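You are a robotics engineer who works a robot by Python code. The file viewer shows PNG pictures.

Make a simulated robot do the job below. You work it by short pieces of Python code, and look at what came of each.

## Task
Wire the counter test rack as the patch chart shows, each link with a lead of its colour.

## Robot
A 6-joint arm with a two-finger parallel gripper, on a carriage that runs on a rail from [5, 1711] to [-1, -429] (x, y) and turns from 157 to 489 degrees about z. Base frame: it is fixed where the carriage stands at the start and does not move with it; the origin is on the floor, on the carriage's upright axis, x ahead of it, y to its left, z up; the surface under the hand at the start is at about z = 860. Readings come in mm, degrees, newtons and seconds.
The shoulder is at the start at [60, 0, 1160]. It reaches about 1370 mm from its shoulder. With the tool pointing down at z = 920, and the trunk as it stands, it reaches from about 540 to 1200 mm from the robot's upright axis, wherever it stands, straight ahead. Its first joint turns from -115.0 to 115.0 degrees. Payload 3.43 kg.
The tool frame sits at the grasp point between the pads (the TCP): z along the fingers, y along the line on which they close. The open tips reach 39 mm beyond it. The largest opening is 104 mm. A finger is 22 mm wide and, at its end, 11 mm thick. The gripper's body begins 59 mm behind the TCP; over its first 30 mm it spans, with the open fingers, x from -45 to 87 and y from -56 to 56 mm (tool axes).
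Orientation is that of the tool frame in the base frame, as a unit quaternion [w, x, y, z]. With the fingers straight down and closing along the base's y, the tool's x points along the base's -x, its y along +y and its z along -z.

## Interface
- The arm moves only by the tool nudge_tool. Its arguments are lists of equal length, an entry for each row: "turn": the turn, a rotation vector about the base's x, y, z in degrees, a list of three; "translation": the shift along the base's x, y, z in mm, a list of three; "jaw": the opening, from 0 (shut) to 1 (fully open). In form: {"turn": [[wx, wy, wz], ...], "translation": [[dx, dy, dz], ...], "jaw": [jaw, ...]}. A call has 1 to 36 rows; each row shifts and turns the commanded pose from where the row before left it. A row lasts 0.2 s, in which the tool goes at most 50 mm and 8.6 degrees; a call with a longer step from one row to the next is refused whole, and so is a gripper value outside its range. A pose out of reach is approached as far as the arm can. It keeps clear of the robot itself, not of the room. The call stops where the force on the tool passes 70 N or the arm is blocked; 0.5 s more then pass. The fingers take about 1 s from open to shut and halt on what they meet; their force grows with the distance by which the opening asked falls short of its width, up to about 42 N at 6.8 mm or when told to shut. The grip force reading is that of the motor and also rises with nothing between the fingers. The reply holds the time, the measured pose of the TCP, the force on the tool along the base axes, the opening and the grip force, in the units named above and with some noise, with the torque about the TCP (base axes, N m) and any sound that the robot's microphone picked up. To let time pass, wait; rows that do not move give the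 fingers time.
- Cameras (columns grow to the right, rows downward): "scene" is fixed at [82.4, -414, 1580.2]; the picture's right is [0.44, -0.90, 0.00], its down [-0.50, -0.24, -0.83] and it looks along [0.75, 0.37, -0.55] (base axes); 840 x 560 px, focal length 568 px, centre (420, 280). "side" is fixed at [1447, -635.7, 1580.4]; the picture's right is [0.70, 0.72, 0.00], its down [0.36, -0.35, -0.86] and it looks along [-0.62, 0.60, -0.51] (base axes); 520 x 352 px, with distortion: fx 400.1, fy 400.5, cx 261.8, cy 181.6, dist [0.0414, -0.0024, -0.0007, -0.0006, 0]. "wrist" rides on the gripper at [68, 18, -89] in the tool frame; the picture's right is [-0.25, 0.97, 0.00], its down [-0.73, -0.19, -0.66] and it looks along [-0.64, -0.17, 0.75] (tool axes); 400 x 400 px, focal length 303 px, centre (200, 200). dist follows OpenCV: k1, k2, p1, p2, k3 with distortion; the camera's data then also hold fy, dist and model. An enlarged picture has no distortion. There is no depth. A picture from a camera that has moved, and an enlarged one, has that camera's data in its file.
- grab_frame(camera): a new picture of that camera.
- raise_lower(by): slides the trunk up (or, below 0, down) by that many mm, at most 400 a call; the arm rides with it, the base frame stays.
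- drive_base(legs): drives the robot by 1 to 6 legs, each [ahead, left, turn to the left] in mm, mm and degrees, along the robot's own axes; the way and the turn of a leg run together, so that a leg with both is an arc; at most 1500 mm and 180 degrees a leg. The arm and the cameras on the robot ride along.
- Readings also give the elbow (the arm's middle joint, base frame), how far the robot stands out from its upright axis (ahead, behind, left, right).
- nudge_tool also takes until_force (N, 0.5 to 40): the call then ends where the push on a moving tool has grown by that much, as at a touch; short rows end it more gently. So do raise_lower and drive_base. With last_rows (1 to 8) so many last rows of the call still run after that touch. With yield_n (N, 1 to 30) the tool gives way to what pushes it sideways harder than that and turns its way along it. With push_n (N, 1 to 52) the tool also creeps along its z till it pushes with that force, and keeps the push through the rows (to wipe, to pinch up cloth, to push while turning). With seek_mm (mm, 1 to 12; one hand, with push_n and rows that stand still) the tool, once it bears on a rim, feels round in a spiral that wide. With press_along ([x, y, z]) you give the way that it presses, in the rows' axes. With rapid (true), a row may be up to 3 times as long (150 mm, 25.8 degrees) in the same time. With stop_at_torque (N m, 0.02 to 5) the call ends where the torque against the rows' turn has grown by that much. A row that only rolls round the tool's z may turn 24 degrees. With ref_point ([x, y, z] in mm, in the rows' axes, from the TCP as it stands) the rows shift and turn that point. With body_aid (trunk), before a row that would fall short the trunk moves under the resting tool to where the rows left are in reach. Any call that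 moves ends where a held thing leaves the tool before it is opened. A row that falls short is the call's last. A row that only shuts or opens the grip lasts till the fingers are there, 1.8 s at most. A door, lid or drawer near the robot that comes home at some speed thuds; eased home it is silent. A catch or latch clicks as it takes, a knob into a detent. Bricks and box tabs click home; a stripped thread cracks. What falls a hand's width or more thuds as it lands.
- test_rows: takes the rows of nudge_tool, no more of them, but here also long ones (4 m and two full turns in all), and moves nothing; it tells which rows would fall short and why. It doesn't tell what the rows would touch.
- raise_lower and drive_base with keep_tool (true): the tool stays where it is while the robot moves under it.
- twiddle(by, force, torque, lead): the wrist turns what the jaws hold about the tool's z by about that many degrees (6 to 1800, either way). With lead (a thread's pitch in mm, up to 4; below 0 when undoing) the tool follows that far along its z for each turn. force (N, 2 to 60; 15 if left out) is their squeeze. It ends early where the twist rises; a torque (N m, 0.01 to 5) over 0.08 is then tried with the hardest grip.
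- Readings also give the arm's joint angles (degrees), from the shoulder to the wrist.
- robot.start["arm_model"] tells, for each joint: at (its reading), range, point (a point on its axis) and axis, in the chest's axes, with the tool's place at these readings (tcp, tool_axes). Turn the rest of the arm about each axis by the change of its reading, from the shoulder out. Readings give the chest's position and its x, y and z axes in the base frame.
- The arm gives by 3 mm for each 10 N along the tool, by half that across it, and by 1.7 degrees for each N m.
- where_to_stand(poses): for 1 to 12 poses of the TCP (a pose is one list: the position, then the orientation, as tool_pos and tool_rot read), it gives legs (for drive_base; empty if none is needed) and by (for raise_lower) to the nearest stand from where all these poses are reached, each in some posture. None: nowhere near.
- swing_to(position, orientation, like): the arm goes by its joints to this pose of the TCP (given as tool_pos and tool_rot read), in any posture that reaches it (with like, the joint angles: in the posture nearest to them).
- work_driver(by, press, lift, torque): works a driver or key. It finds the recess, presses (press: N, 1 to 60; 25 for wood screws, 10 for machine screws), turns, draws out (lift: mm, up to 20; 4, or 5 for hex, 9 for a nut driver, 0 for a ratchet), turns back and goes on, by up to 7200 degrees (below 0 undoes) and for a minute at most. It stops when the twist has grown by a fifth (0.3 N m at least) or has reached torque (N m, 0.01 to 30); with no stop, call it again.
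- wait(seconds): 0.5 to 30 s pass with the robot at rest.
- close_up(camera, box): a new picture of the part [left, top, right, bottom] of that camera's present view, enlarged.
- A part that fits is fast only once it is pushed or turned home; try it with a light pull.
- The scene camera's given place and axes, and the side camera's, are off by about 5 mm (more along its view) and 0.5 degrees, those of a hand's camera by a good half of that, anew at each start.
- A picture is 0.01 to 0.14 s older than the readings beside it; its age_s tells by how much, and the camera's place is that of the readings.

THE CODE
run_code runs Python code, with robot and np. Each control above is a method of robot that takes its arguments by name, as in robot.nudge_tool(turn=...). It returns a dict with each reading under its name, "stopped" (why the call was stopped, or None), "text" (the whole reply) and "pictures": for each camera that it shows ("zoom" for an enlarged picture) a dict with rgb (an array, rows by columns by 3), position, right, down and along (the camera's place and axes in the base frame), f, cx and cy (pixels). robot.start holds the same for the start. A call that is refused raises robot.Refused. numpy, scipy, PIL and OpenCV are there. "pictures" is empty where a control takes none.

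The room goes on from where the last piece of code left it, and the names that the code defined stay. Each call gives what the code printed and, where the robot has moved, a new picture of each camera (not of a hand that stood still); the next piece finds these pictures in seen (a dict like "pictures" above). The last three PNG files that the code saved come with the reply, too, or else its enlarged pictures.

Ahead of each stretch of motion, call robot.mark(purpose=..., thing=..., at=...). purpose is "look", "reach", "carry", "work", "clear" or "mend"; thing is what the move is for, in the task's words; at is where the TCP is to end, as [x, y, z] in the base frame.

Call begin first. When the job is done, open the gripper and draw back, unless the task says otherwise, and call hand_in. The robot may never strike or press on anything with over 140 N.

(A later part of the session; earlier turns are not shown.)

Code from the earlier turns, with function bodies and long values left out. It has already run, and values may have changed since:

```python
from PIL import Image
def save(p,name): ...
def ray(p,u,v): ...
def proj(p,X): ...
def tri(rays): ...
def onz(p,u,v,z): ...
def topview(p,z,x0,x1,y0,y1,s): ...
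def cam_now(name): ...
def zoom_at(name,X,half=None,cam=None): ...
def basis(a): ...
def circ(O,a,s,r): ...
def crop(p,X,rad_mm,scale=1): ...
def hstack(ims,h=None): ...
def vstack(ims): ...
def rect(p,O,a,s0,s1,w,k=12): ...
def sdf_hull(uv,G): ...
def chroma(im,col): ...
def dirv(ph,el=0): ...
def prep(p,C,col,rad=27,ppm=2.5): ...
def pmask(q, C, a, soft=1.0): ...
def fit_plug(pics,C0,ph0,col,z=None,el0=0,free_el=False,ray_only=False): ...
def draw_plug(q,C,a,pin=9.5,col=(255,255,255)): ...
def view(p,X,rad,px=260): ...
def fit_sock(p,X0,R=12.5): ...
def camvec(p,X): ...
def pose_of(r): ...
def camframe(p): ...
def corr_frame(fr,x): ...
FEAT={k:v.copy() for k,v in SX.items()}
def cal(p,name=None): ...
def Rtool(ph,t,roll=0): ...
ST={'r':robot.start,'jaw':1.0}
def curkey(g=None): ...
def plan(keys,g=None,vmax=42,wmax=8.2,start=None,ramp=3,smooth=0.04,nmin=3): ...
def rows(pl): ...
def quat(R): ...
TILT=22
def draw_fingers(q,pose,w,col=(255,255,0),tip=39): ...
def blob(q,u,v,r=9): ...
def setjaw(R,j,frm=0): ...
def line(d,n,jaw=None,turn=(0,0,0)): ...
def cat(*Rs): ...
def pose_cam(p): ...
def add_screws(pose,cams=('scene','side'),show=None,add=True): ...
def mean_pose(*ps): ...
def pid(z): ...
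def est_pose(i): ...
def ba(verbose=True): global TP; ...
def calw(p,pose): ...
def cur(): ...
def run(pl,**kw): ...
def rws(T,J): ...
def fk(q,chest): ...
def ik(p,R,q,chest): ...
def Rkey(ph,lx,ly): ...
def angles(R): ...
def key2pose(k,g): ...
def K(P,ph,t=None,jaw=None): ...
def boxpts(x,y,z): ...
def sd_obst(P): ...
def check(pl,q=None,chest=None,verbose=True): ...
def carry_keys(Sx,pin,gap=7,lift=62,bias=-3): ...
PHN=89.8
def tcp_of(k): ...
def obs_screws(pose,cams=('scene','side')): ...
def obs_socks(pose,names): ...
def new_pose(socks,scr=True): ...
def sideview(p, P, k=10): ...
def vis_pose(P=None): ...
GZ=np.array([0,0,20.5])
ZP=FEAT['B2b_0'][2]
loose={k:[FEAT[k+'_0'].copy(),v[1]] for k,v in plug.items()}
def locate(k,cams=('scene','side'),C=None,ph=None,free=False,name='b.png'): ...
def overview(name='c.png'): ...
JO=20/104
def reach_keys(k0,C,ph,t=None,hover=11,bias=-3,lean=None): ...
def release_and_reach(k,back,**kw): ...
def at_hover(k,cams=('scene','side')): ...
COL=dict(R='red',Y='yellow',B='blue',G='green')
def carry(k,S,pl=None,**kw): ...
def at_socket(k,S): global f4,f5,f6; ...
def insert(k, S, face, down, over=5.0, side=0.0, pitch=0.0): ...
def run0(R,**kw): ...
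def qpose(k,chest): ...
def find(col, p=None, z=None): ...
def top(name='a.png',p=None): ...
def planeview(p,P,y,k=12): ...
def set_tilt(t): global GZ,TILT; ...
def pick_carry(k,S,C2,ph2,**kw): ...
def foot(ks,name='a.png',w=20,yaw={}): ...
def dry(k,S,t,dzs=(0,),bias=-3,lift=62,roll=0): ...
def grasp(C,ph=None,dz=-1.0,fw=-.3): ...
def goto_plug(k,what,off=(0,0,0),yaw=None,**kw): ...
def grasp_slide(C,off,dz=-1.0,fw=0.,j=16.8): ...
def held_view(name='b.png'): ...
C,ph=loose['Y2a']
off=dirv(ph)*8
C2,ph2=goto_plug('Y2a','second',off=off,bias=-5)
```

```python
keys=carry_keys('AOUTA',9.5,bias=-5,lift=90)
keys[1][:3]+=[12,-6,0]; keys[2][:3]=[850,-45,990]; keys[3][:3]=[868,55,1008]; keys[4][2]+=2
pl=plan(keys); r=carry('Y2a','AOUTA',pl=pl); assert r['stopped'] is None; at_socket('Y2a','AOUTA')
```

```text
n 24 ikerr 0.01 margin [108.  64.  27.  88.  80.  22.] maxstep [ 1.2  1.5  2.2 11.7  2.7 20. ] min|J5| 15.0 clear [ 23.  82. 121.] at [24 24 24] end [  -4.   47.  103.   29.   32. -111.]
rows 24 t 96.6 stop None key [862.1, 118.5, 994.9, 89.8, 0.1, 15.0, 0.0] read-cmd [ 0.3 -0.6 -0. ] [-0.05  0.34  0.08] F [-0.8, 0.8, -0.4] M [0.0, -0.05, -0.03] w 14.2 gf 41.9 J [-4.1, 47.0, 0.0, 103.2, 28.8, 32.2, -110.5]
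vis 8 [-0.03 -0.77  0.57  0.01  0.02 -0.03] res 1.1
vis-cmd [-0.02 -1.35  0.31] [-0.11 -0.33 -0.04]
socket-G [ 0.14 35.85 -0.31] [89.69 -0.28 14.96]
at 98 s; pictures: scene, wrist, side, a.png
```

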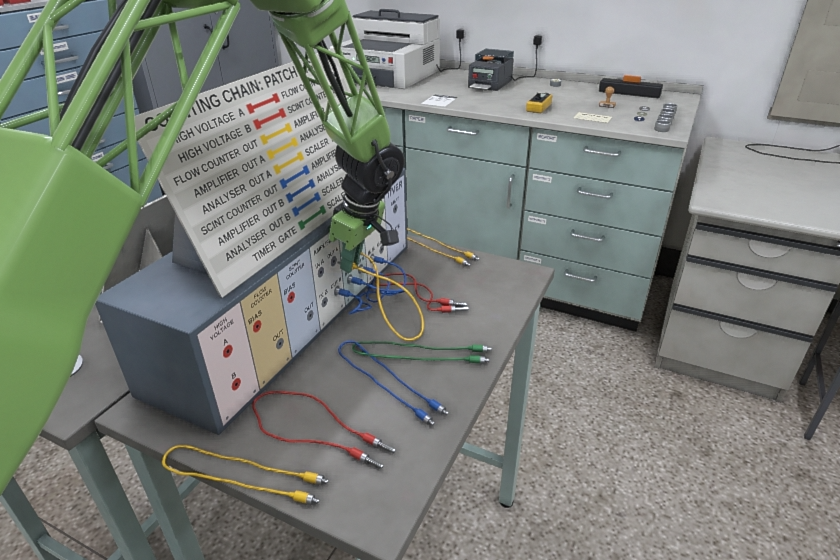

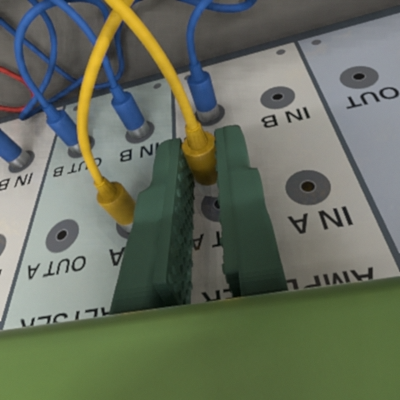

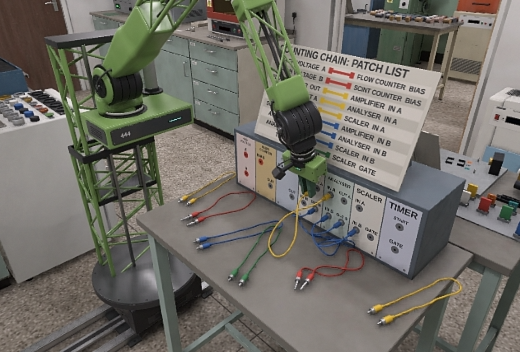

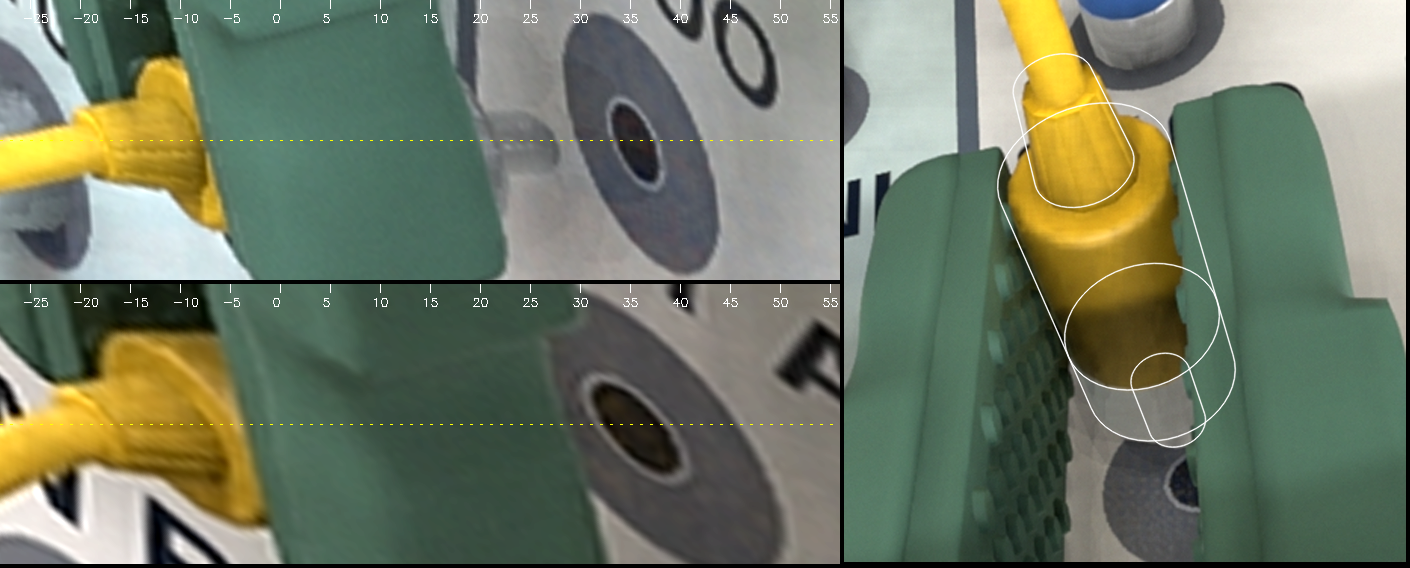

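```python
r=insert('Y2a','AOUTA',18.1,.35)
locate('B1a'); locate('B1b'); foot(['B1a','B1b'],w=16.8); ov=overview()
_check=check
def check(pl,q=None,chest=None,verbose=True):
    Q,cl=_check(pl,q,chest,verbose); ch=np.array(ST['r']['chest position']) if chest is None else chest; m=1e9
    for qq in Q[::2]:
        pts=fk(qq,ch)[2]; L=np.vstack([np.linspace(pts[1],pts[2],12),np.linspace(pts[2],pts[4],8)[:-2]])
        d=np.maximum(np.array([425,-210,800])-L,L-np.array([1240,420,861])); m=min(m,np.linalg.norm(np.maximum(d,0),axis=1).min(),sd_obst(L).min())
    if verbose: print('   link centre to table/rack',round(m))
    return Q,cl
for k,S,t in(('B1b','AINB',19),('Gb','TGATE',19),('Y1b','AINA',15),('Y1a','FOUT',19),('R2b','SBIAS',15),('R1a','HVB',19)): dry(k,S,t,(-330,))
```

```text
gap 8.2 lateral [-0.02  0.    0.06] turn [ 0. -0.  0.]
rows 9 t 100.2 stop None key [862.1, 139.5, 995.3, 89.7, -0.3, 15.0, 0.0] read-cmd [ 0.7 -4.2  0.7] [-0.41 -0.05 -0.18] F [0.5, -16.5, -1.5] M [-0.31, -0.04, 0.03] w 14.2 gf 42.2 J [-5.6, 47.0, 0.0, 103.0, 28.2, 31.9, -108.3]
   heard: snap
vis 8 [-0.17 -0.32  0.45  0.01 -0.01  0.02] res 0.5
collar gap -0.04 overtravel 4.56 lat [-0.15  0.    0.35]
B1a [ 683.38 -124.87  867.09] -109.9 0 res 0.075 moved [-0.  -0.2  0. ]
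B1b [ 712.66 -135.99  867.09] -107.5 0 res 0.073 moved [-2.6 -0.1 -0. ]
B1b AINB 19 -330 n 29 ikerr 0.0 margin [106.  43.  32. 137.  60.  50.] maxstep [1.7 0.7 0.8 2.2 1.  9.7] min|J5| 45.4 clear [ 3. 57. 91.] at [29 29 29] end [  -5.   29.  101.   25.   51. -101.]
   link centre to table/rack 168
Gb TGATE 19 -330 n 24 ikerr 0.0 margin [106.  52.  43. 138.  35.  80.] maxstep [ 1.2  1.7  3.4  3.1  2.2 10.2] min|J5| 40.8 clear [ 3. 60. 76.] at [24 24 24] end [ -3.  56.  45.  19.  79. -90.]
   link centre to table/rack 131
Y1b AINA 15 -330 n 25 ikerr 0.0 margin [106.  27.   4. 130.  57.  56.] maxstep [ 1.7  1.4  2.8  3.7  3.  11.8] min|J5| 27.1 clear [ 6. 58. 99.] at [25  0 25] end [ -6.  26.  96.  18.  57. -94.]
   link centre to table/rack 175
Y1a FOUT 19 -330 n 25 ikerr 0.0 margin [106.  25.   0. 120.  71.  46.] maxstep [ 2.1  1.3  1.4  4.8  1.3 12.9] min|J5| 27.7 clear [ 2. 56. 94.] at [25 25 25] end [  -6.   20.  119.   28.   43. -105.]
   link centre to table/rack 174
R2b SBIAS 15 -330 n 23 ikerr 0.0 margin [105.  37.  39. 145.  52.  74.] maxstep [2.  1.5 2.7 2.  1.7 9.4] min|J5| 51.0 clear [ 6. 65. 87.] at [23  0  0] end [ -7.  20. 108.  19.  52. -95.]
   link centre to table/rack 153
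R1a HVB 19 -330 n 28 ikerr 0.0 margin [105.  31.  13. 130.  73.  47.] maxstep [ 2.9  1.   0.8  3.1  1.2 10.9] min|J5| 35.0 clear [  2.  59. 114.] at [28 28 28] end [  -7.   13.  131.   32.   38. -109.]
   link centre to table/rack 195
at 100 s; pictures: scene, wrist, side, b.png, a.png, c.png
```

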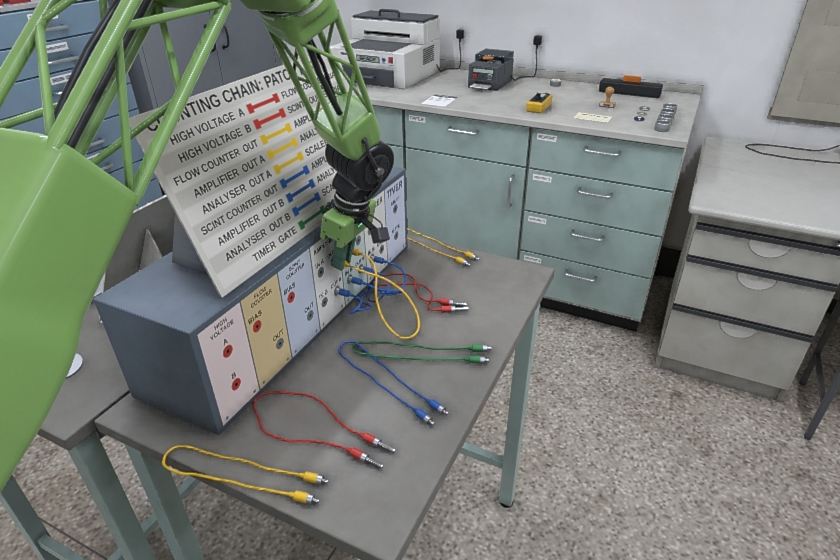

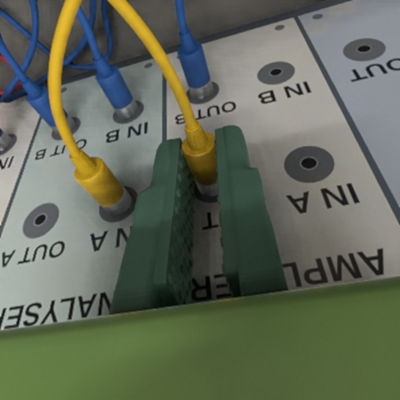

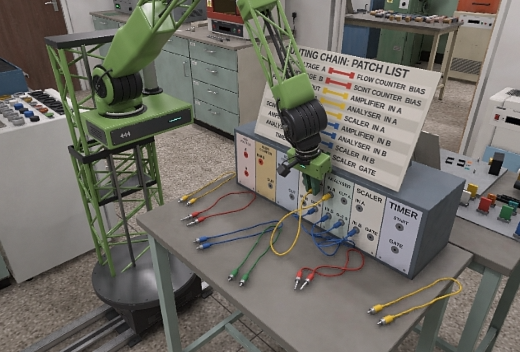

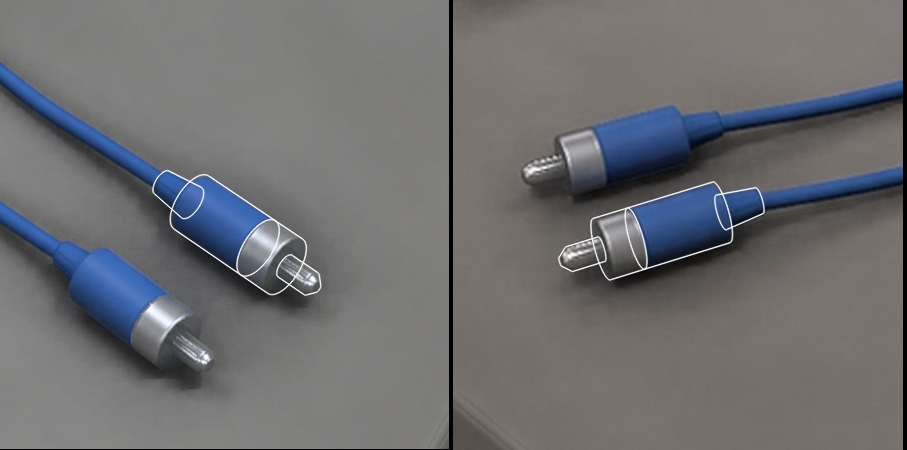

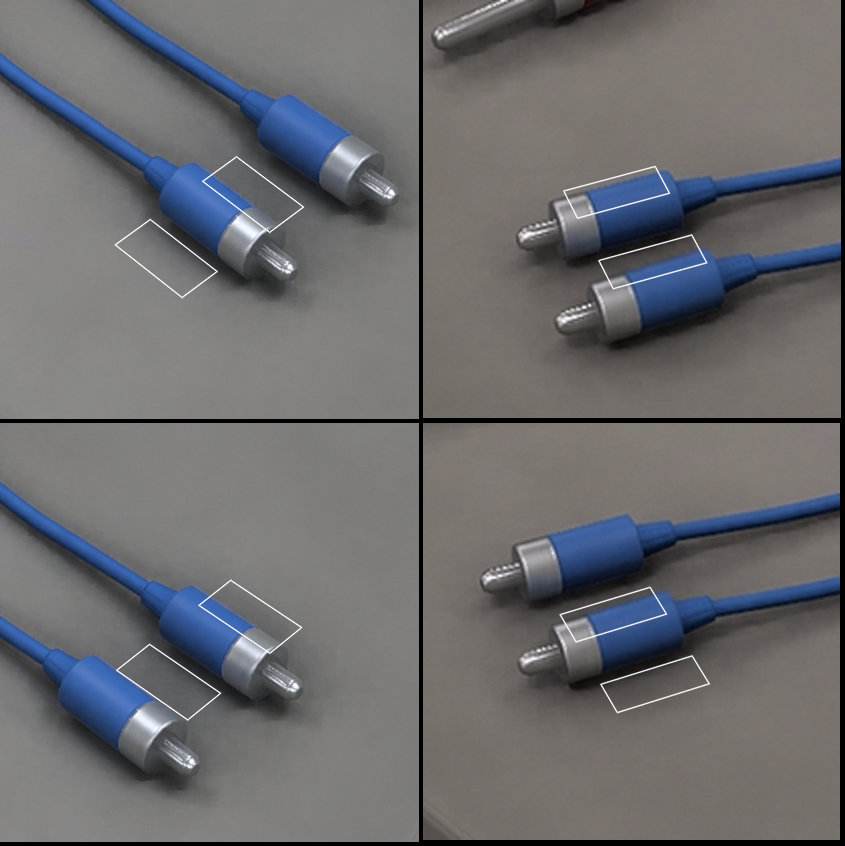

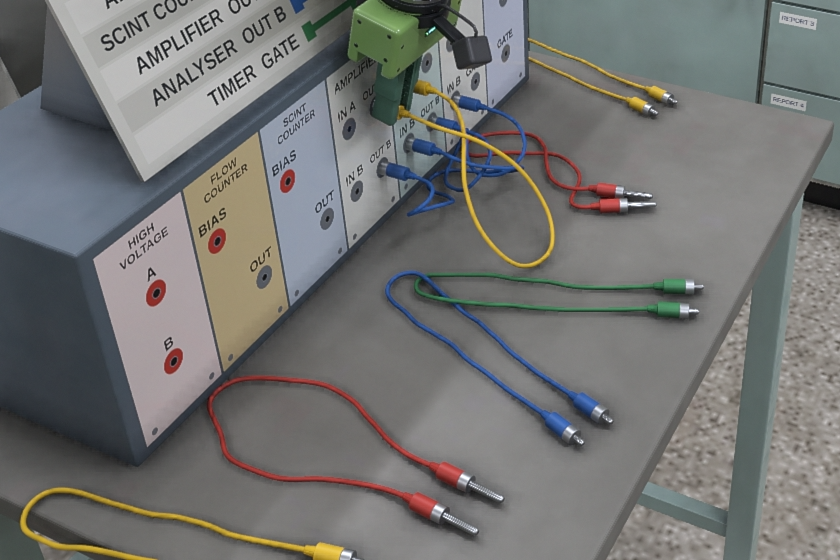

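```python
set_tilt(19); C,ph=loose['B1b']
A,B=release_and_reach('B1b',ST['back'],hover=30,bias=-9); R=cat(A,B); t=robot.test_rows(**R)['text']; print(t); assert t.startswith('every')
robot.mark(purpose='reach',thing='blue lead, first plug',at=tcp_of(K(C,ph)))
r=run(R); assert r['stopped'] is None
r=robot.raise_lower(by=-340,keep_tool=True); ST['r']=r; print(r['text'])
P=vis_pose(); print((P[0]+P[1]@GZ-curkey()[:3]).round(2),np.round(angles(P[1]),2)); ST['pose']=P
```

```text
n 29 ikerr 0.02 margin [106.  61.  26. 108.  76.  15.] maxstep [ 0.8  1.2  0.9  5.   1.5 12.8] min|J5| 22.6 clear [  6.  66. 107.] at [0 0 0] end [  5.  50. 121. -56.  23. 157.]
   link centre to table/rack 178
every row is in reach
rows 31 t 107.1 stop None key [712.7, -136.0, 897.1, -107.5, -5.7, -18.1, 0.2] read-cmd [-1.7  2.4 -1.4] [-0.19  0.11 -0.21] F [1.1, -0.5, 0.1] M [0.01, 0.06, 0.01] w 19.5 gf 0.1 J [5.1, 50.3, 0.0, 120.7, -55.3, 22.9, 156.5]
time: 112.7
tool_pos: [713.6, -128.4, 916.4]
tool_rot: [0.098, 0.796, 0.581, -0.135]
wrist_force: [-0.1, 0.2, 0.4]
moment: [0.0, 0.02, 0.03]
grip_width: 19.5
grip_force: 0.1
joint angles: [5.1, 24.9, 0.0, 112.5, -24.7, 49.8, 119.9]
elbow: [390.8, -31.2, 1426.6]
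trunk travel left (down, up): [-435.0, 555.0]
robot x, y, heading: [-0.3, -4.4, 0.0]
stands out: [803.0, 247.0, 1942.0, 659.0]
chest position: [-0.7, 0.3, 819.6]
chest axes: [[1.0, 0.0, 0.0001], [0.0, 1.0, 0.0], [-0.0001, 0.0, 1.0]]
vis 8 [ 0.11  0.2   0.86  0.01 -0.02  0.03] res 0.7
[-1.02  2.18  1.41] [-107.8    -5.95  -18.26]
at 113 s; pictures: scene, wrist, side, 378_zoom.png, 379_zoom.png
```

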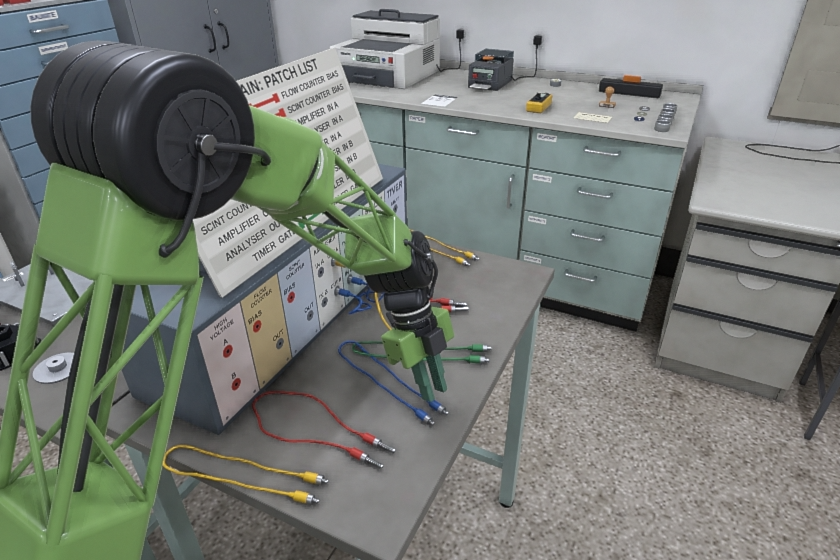

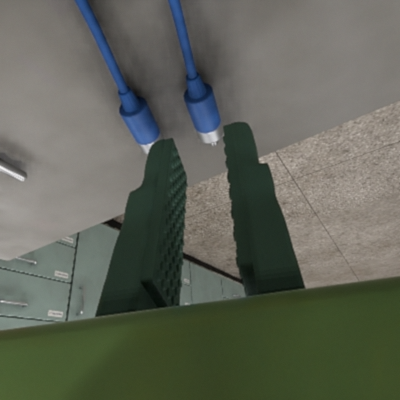

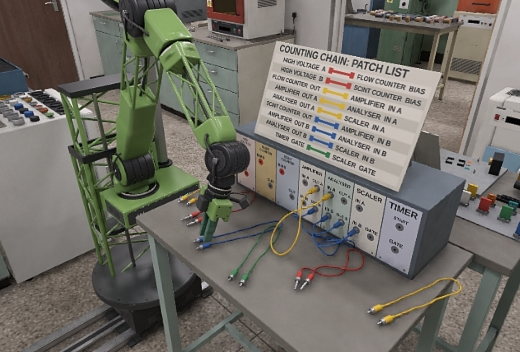

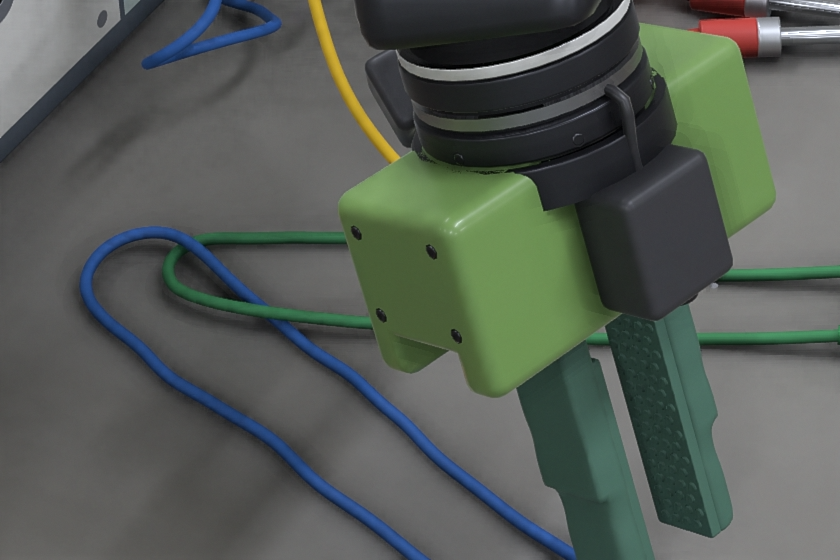

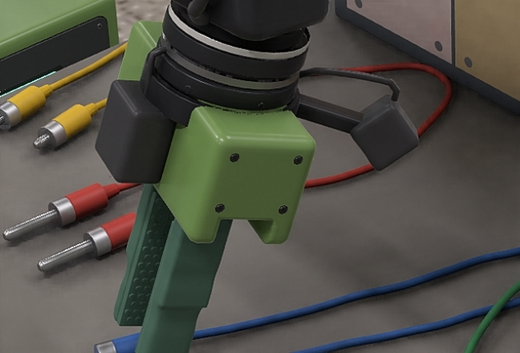

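```python
def carry_keys(Sx,pin,gap=7,lift=62,bias=-3,roll=0):
    k0=curkey(); E=FEAT[Sx]-dirv(PHN)*(gap+pin+18)+[0,0,.4]
    kE=np.r_[E,angles(Rtool(PHN,TILT,roll)),0]; zc=max(k0[2]+lift,E[2]+4)
    def mix(s,so,z,b=0):
        k=k0+(kE-k0)*so; k[0]=k0[0]+(kE[0]-k0[0])*min(1,s*1.15); k[1]=k0[1]+(kE[1]-k0[1])*s; k[2]=z; k[4]+=b; return k
    k5=kE.copy(); k5[:3]-=dirv(PHN)*10
    return [mix(0,.01,k0[2]+14),mix(.05,.15,k0[2]+.7*lift,bias*.4),mix(.33,.5,zc,bias),mix(.72,.85,(zc+E[2])/2,bias*.4),k5,kE]
C,ph=loose['B1b']; R=rows(plan([K(C+[0,0,11],ph)],vmax=15)); R['jaw']=[JO]*len(R['jaw']); run(R)
C2,ph2=at_hover('B1b'); assert np.linalg.norm(C2-C)<2.5
grasp((C2+C)/2,fw=-.6); print((held_view()-C).round(2))
r=carry('B1b','AINB',bias=0,lift=70,roll=-10); assert r['stopped'] is None; at_socket('B1b','AINB')
```

```text
rows 4 t 113.9 stop None key [712.7, -136.0, 878.1, -107.5, -5.7, -18.1, 0.2] read-cmd [-1.  -0.4 -1.7] [ 0.02 -0.27  0.19] F [-0.3, 0.0, -0.6] M [0.02, 0.03, -0.01] w 19.5 gf 0.0 J [5.4, 26.0, 0.0, 113.7, -25.6, 47.1, 120.7]
vis 8 [ 0.28 -0.5   1.04  0.    0.    0.  ] res 0.3
vis-cmd [-0.11 -0.55 -0.43] [0.13 0.29 0.01]
wrist fit [0.4 0.3 0. ] -0.1 0.12 G-C [-0.51 -0.85 10.57]
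rows 6 t 115.5 stop None key [713.0, -135.3, 866.1, -107.4, -5.4, -18.1, 0.0] read-cmd [-0.9 -0.3 -0.7] [0.29 0.18 0.06] F [-1.1, 0.9, 5.2] M [0.05, 0.07, -0.01] w 13.9 gf 42.1 J [5.4, 26.7, 0.0, 114.1, -25.8, 46.2, 121.1]
   mean force: [-1.13, 1.45, 4.92]
vis 8 [ 0.36 -0.03  0.82 -0.01 -0.    0.  ] res 0.4
[-0.05  0.72 -0.  ]
n 28 ikerr 0.0 margin [106.  41.  33. 135.  67.  50.] maxstep [1.4 0.8 0.6 2.5 1.  9.8] min|J5| 40.5 clear [ 20.  70. 105.] at [28 28 28] end [  -3.   26.  106.   29.   41. -109.]
   link centre to table/rack 172
rows 28 t 121.5 stop None key [818.2, 118.6, 925.3, 91.5, 9.7, 19.1, 0.0] read-cmd [-0.9 -0.2 -1.6] [ 0.24 -0.04 -0.23] F [0.2, 0.1, -0.6] M [0.0, -0.01, 0.01] w 13.9 gf 42.0 J [-3.3, 26.4, 0.0, 106.0, 29.6, 40.1, -109.5]
vis 8 [-0.58 -0.1   0.4  -0.02 -0.03  0.02] res 0.5
vis-cmd [-1.16 -0.48 -1.82] [-0.24  0.14  0.26]
socket-G [ 1.28 34.98  1.42] [91.24  9.83 19.32]
at 122 s; pictures: scene, wrist, side, b.png, a.png
```

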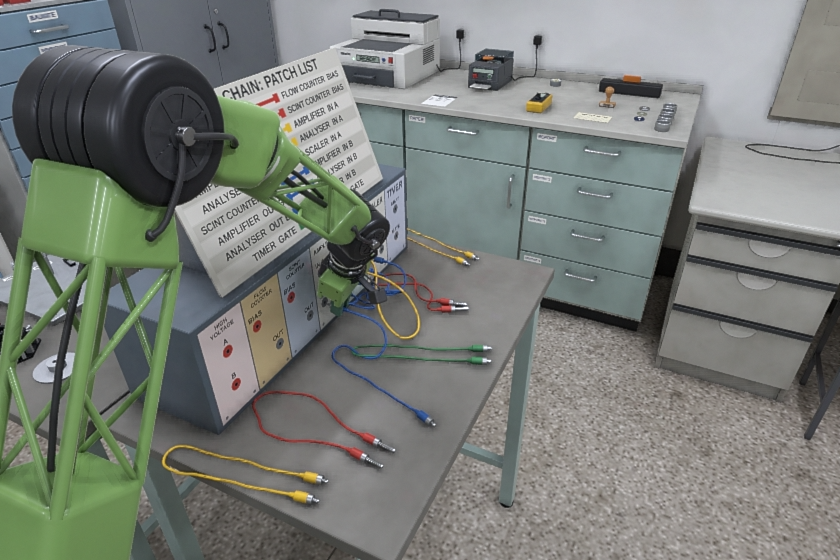

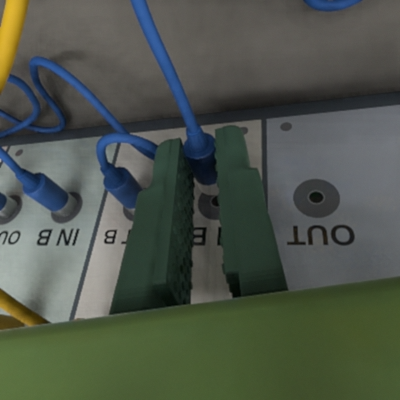

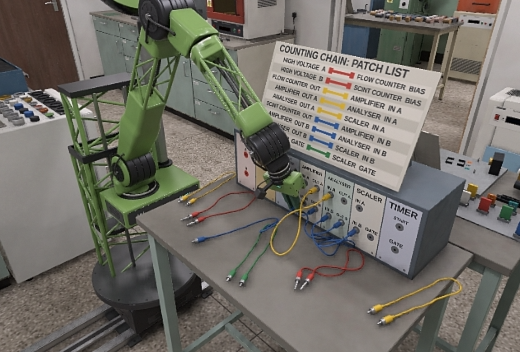

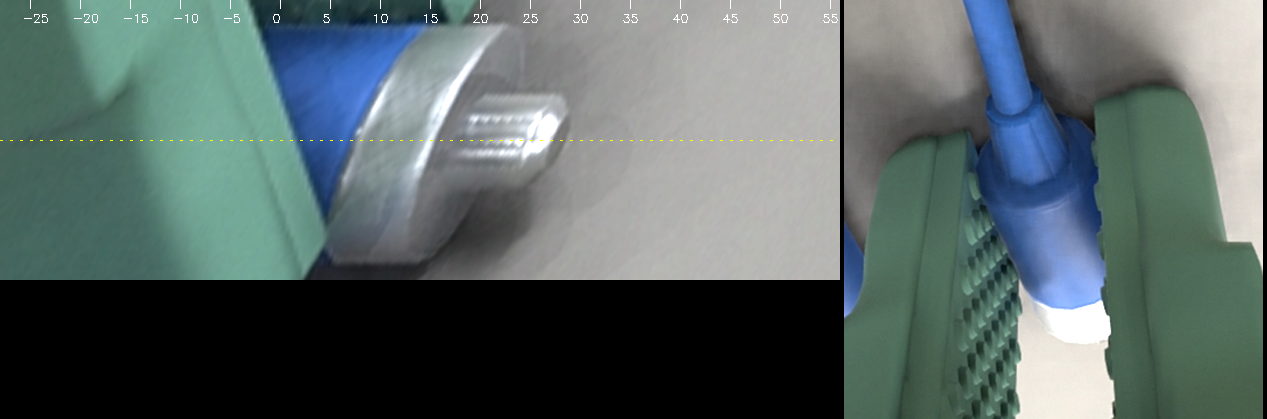

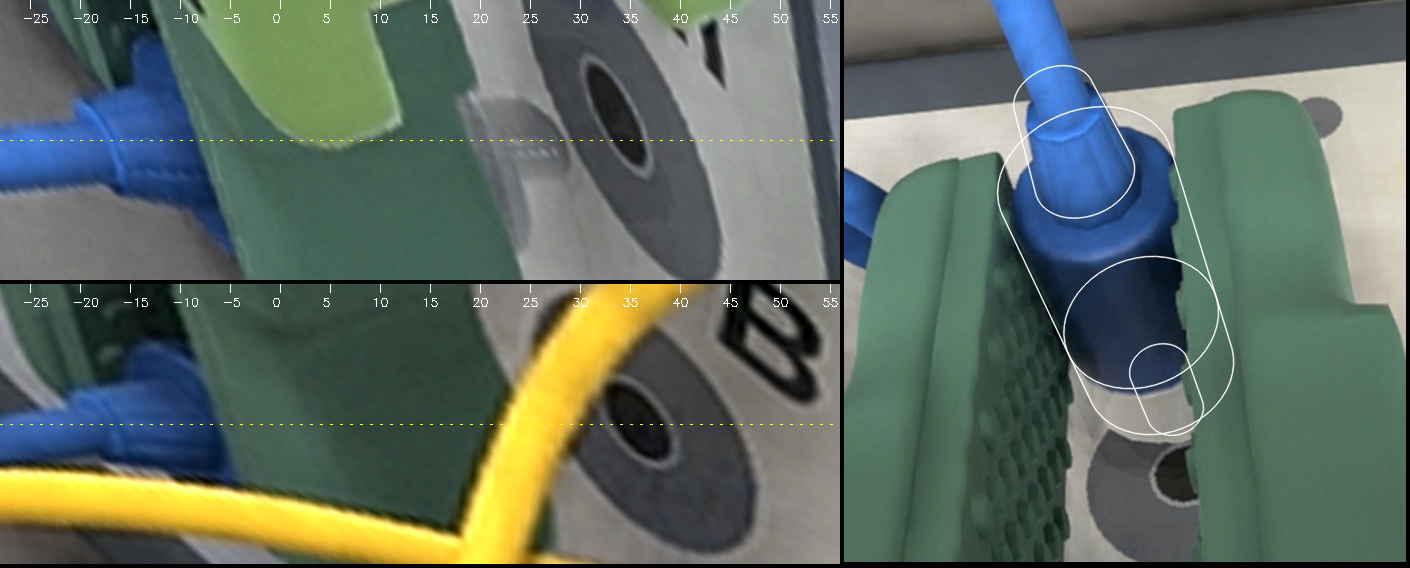

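```python
r=insert('B1b','AINB',18.7,.1)
locate('B1a'); foot(['B1a'],w=16.8); ov=overview()
```

```text
gap 6.8 lateral [ 1.03 -0.    1.37] turn [-0.  0.  0.]
rows 9 t 123.8 stop None key [818.2, 139.0, 924.9, 91.2, 9.8, 19.3, 0.0] read-cmd [ 0.3 -3.9 -0.5] [-0.5  -0.13  0.35] F [-6.0, -12.2, -1.9] M [-0.23, 0.11, 0.13] w 13.9 gf 41.5 J [-4.8, 26.5, 0.0, 105.5, 28.5, 39.9, -107.7]
   heard: snap
vis 8 [-0.44  0.15  0.   -0.02 -0.03  0.03] res 0.6
collar gap -0.02 overtravel 4.58 lat [ 0.13 -0.    0.44]
B1a [ 682.51 -130.61  867.09] -109.8 0 res 0.064 moved [-0.9 -5.7  0. ]
at 124 s; pictures: scene, wrist, side, b.png, a.png, c.png
```

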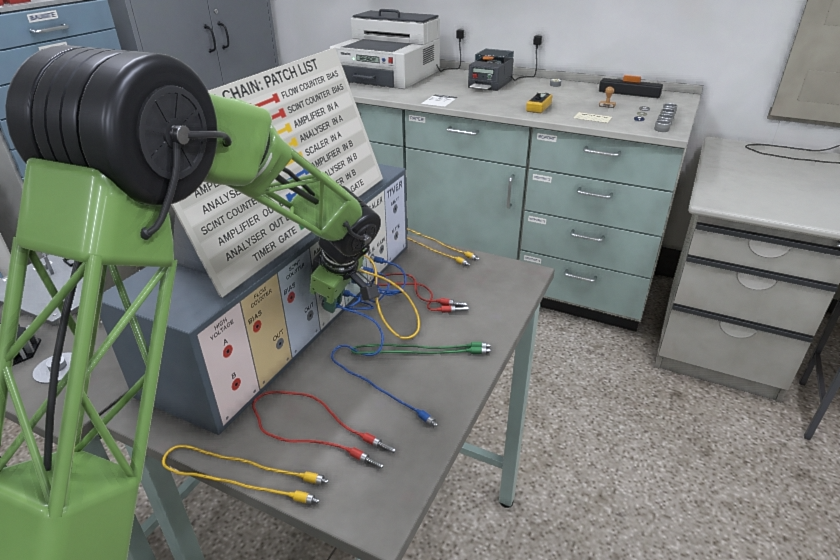

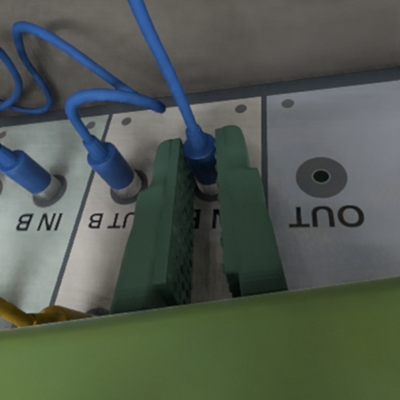

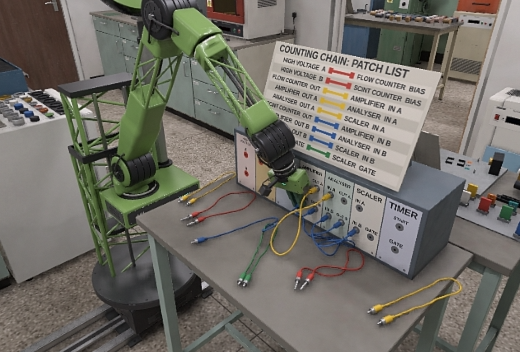

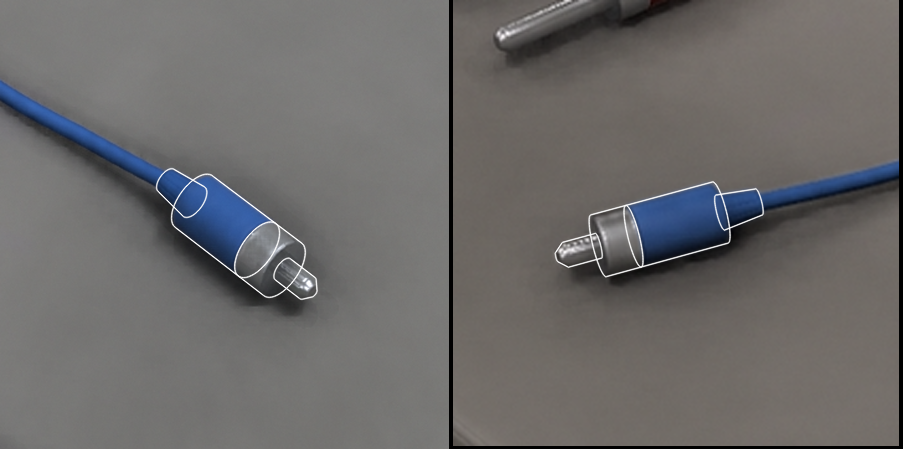

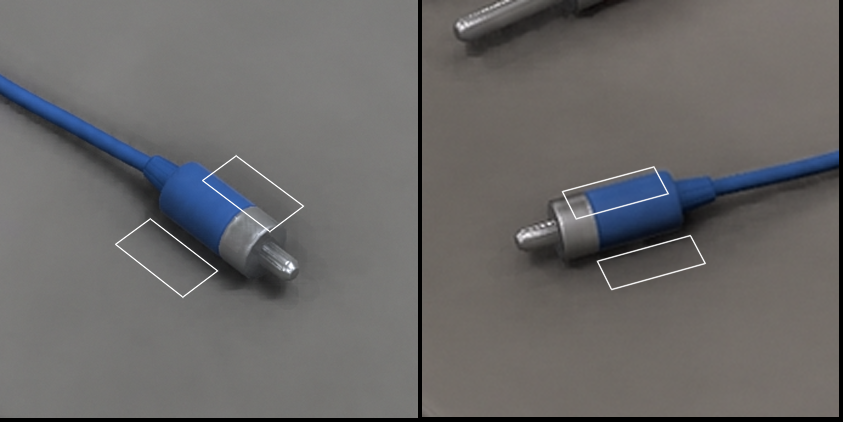

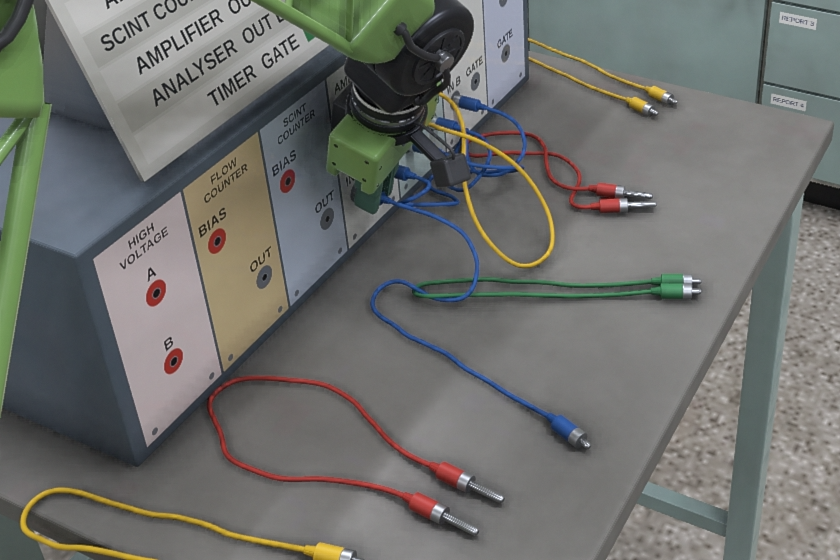

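```python
def pick_carry(k,S,C2,ph2,fw=-.4,**kw):
    C,ph=loose[k]; assert np.linalg.norm(C2-C)<2.5 and abs(ph2-ph)<3
    grasp((C2+C)/2,fw=fw); r=carry(k,S,**kw); assert r['stopped'] is None; at_socket(k,S)
C2,ph2=goto_plug('B1a','second',bias=0)
pick_carry('B1a','SOUT',C2,ph2,bias=0,lift=70)
```

```text
n 29 ikerr 0.01 margin [106.  38.  30. 135.  66.  48.] maxstep [0.9 1.3 0.9 2.4 1.6 9.6] min|J5| 40.0 clear [ 4. 57. 92.] at [0 0 0] end [  5.  24. 117. -26.  47. 124.]
   link centre to table/rack 160
rows 31 t 130.8 stop None key [682.5, -130.6, 878.1, -109.8, -6.4, -17.9, 0.2] read-cmd [0.8 1.  1.5] [0.44 0.08 0.46] F [-0.6, 0.8, -0.2] M [0.01, -0.03, -0.03] w 19.5 gf 0.0 J [5.3, 24.3, 0.0, 116.7, -24.9, 46.8, 122.6]
vis 8 [-0.03 -0.19 -0.05  0.03  0.01 -0.02] res 0.9
vis-cmd [0.52 0.75 1.46] [ 0.35 -0.06  0.44]
wrist fit [0.26 0.05 0.  ] 0.2 0.105 G-C [ 0.26  0.7  12.46]
rows 6 t 132.6 stop None key [682.8, -130.2, 866.1, -109.4, -6.5, -17.4, 0.0] read-cmd [1.6 1.1 0.9] [-0.09 -0.29 -0.06] F [0.1, -1.4, 4.6] M [-0.07, -0.06, 0.02] w 13.6 gf 42.3 J [5.2, 25.1, 0.0, 117.3, -25.7, 45.4, 123.6]
   mean force: [0.06, -0.85, 5.6]
n 28 ikerr 0.0 margin [106.  39.  30. 138.  64.  49.] maxstep [1.4 0.8 0.8 2.2 1.1 9.9] min|J5| 45.5 clear [ 20.  70. 106.] at [28 28 28] end [  -3.   26.  107.   25.   49. -103.]
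   link centre to table/rack 174
rows 28 t 138.6 stop None key [770.1, 118.7, 925.3, 89.8, 0.1, 19.0, 0.0] read-cmd [1.2 0.  0.4] [ 0.05  0.22 -0.17] F [-0.2, -0.3, -1.5] M [0.0, -0.01, -0.01] w 14.0 gf 42.2 J [-3.5, 25.7, 0.0, 106.6, 25.4, 49.5, -102.9]
vis 8 [-0.19  0.83  0.93 -0.02  0.02 -0.02] res 0.7
vis-cmd [0.63 1.22 0.78] [-0.3  -0.1   0.04]
socket-G [-0.51 33.28 -1.18] [89.5  -0.03 19.04]
at 139 s; pictures: scene, wrist, side, a.png
```

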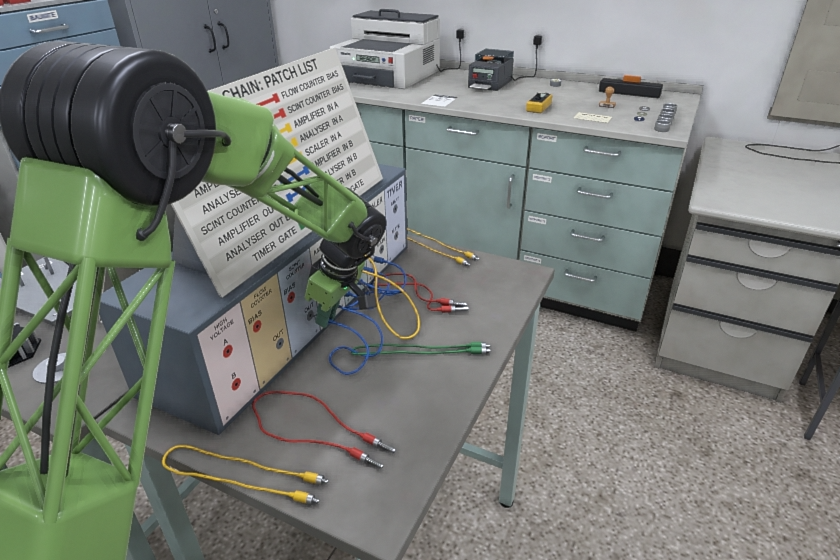

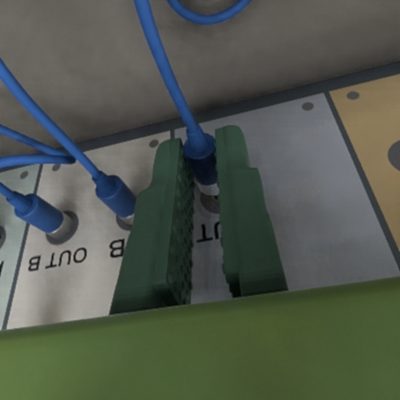

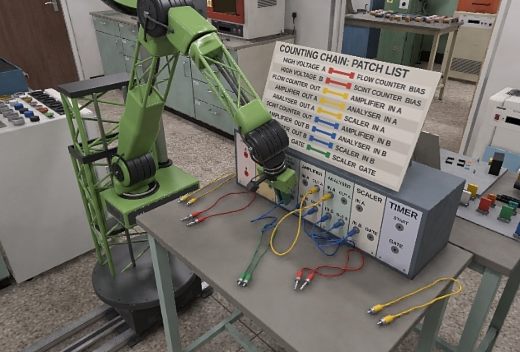

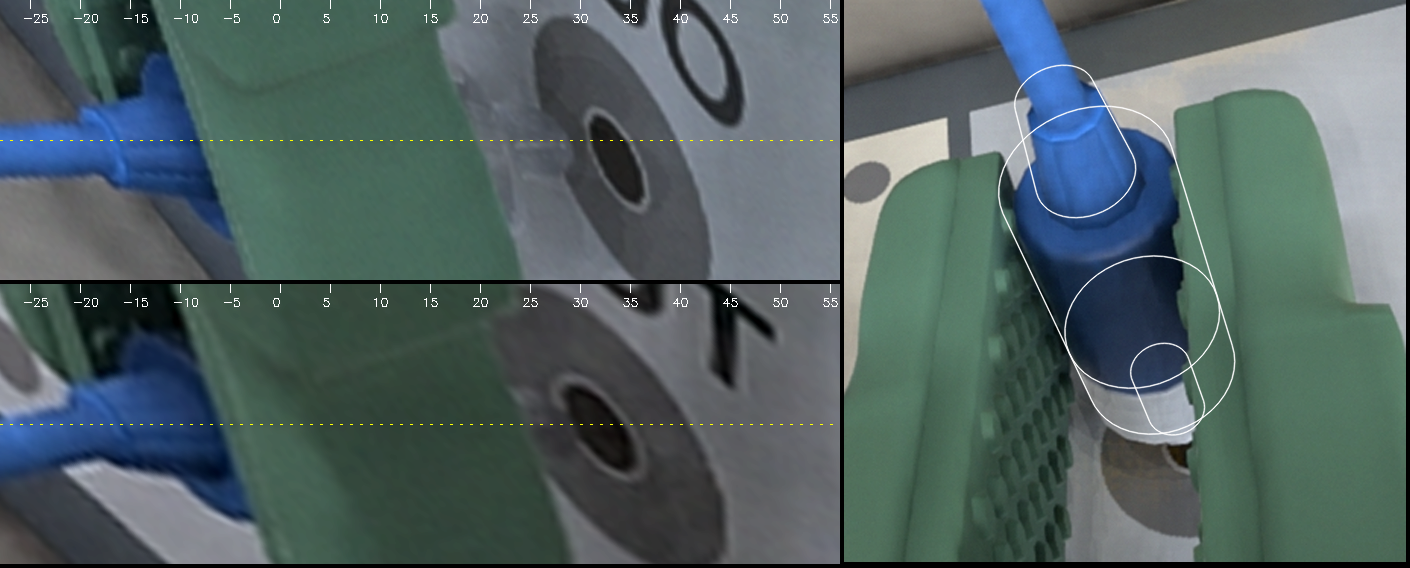

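```python
r=insert('B1a','SOUT',19.0,.35)
X=np.array([876,-146,ZP]); a=cal(zoom_at('scene',X)); b=cal(zoom_at('side',X))
Image.fromarray(hstack([view(a,X,60,640)['rgb'],view(b,X,60,640)['rgb']])).save('a.png')
X=np.array([790,50,880]); a=cal(zoom_at('scene',X)); b=cal(zoom_at('side',X))
Image.fromarray(hstack([view(a,X,100,640)['rgb'],view(b,X,100,640)['rgb']])).save('b.png')
ov=overview(); top('c.png')
```

```text
gap 4.8 lateral [-0.75  0.   -0.85] turn [-0.  0.  0.]
rows 9 t 140.6 stop None key [770.1, 138.8, 925.3, 89.5, -0.0, 19.0, 0.0] read-cmd [ 0.5 -3.6 -0.9] [-0.23 -0.1   0.4 ] F [3.3, -11.6, 1.0] M [-0.16, -0.05, -0.06] w 14.0 gf 41.9 J [-4.9, 25.7, 0.0, 106.5, 25.1, 49.0, -101.8]
   heard: snap
vis 8 [-0.36 -0.74  1.09  0.    0.03 -0.03] res 0.4
collar gap -0.08 overtravel 4.52 lat [ 0.02 -0.   -0.05]
at 141 s; pictures: scene, wrist, side, a.png, b.png, c.png
```

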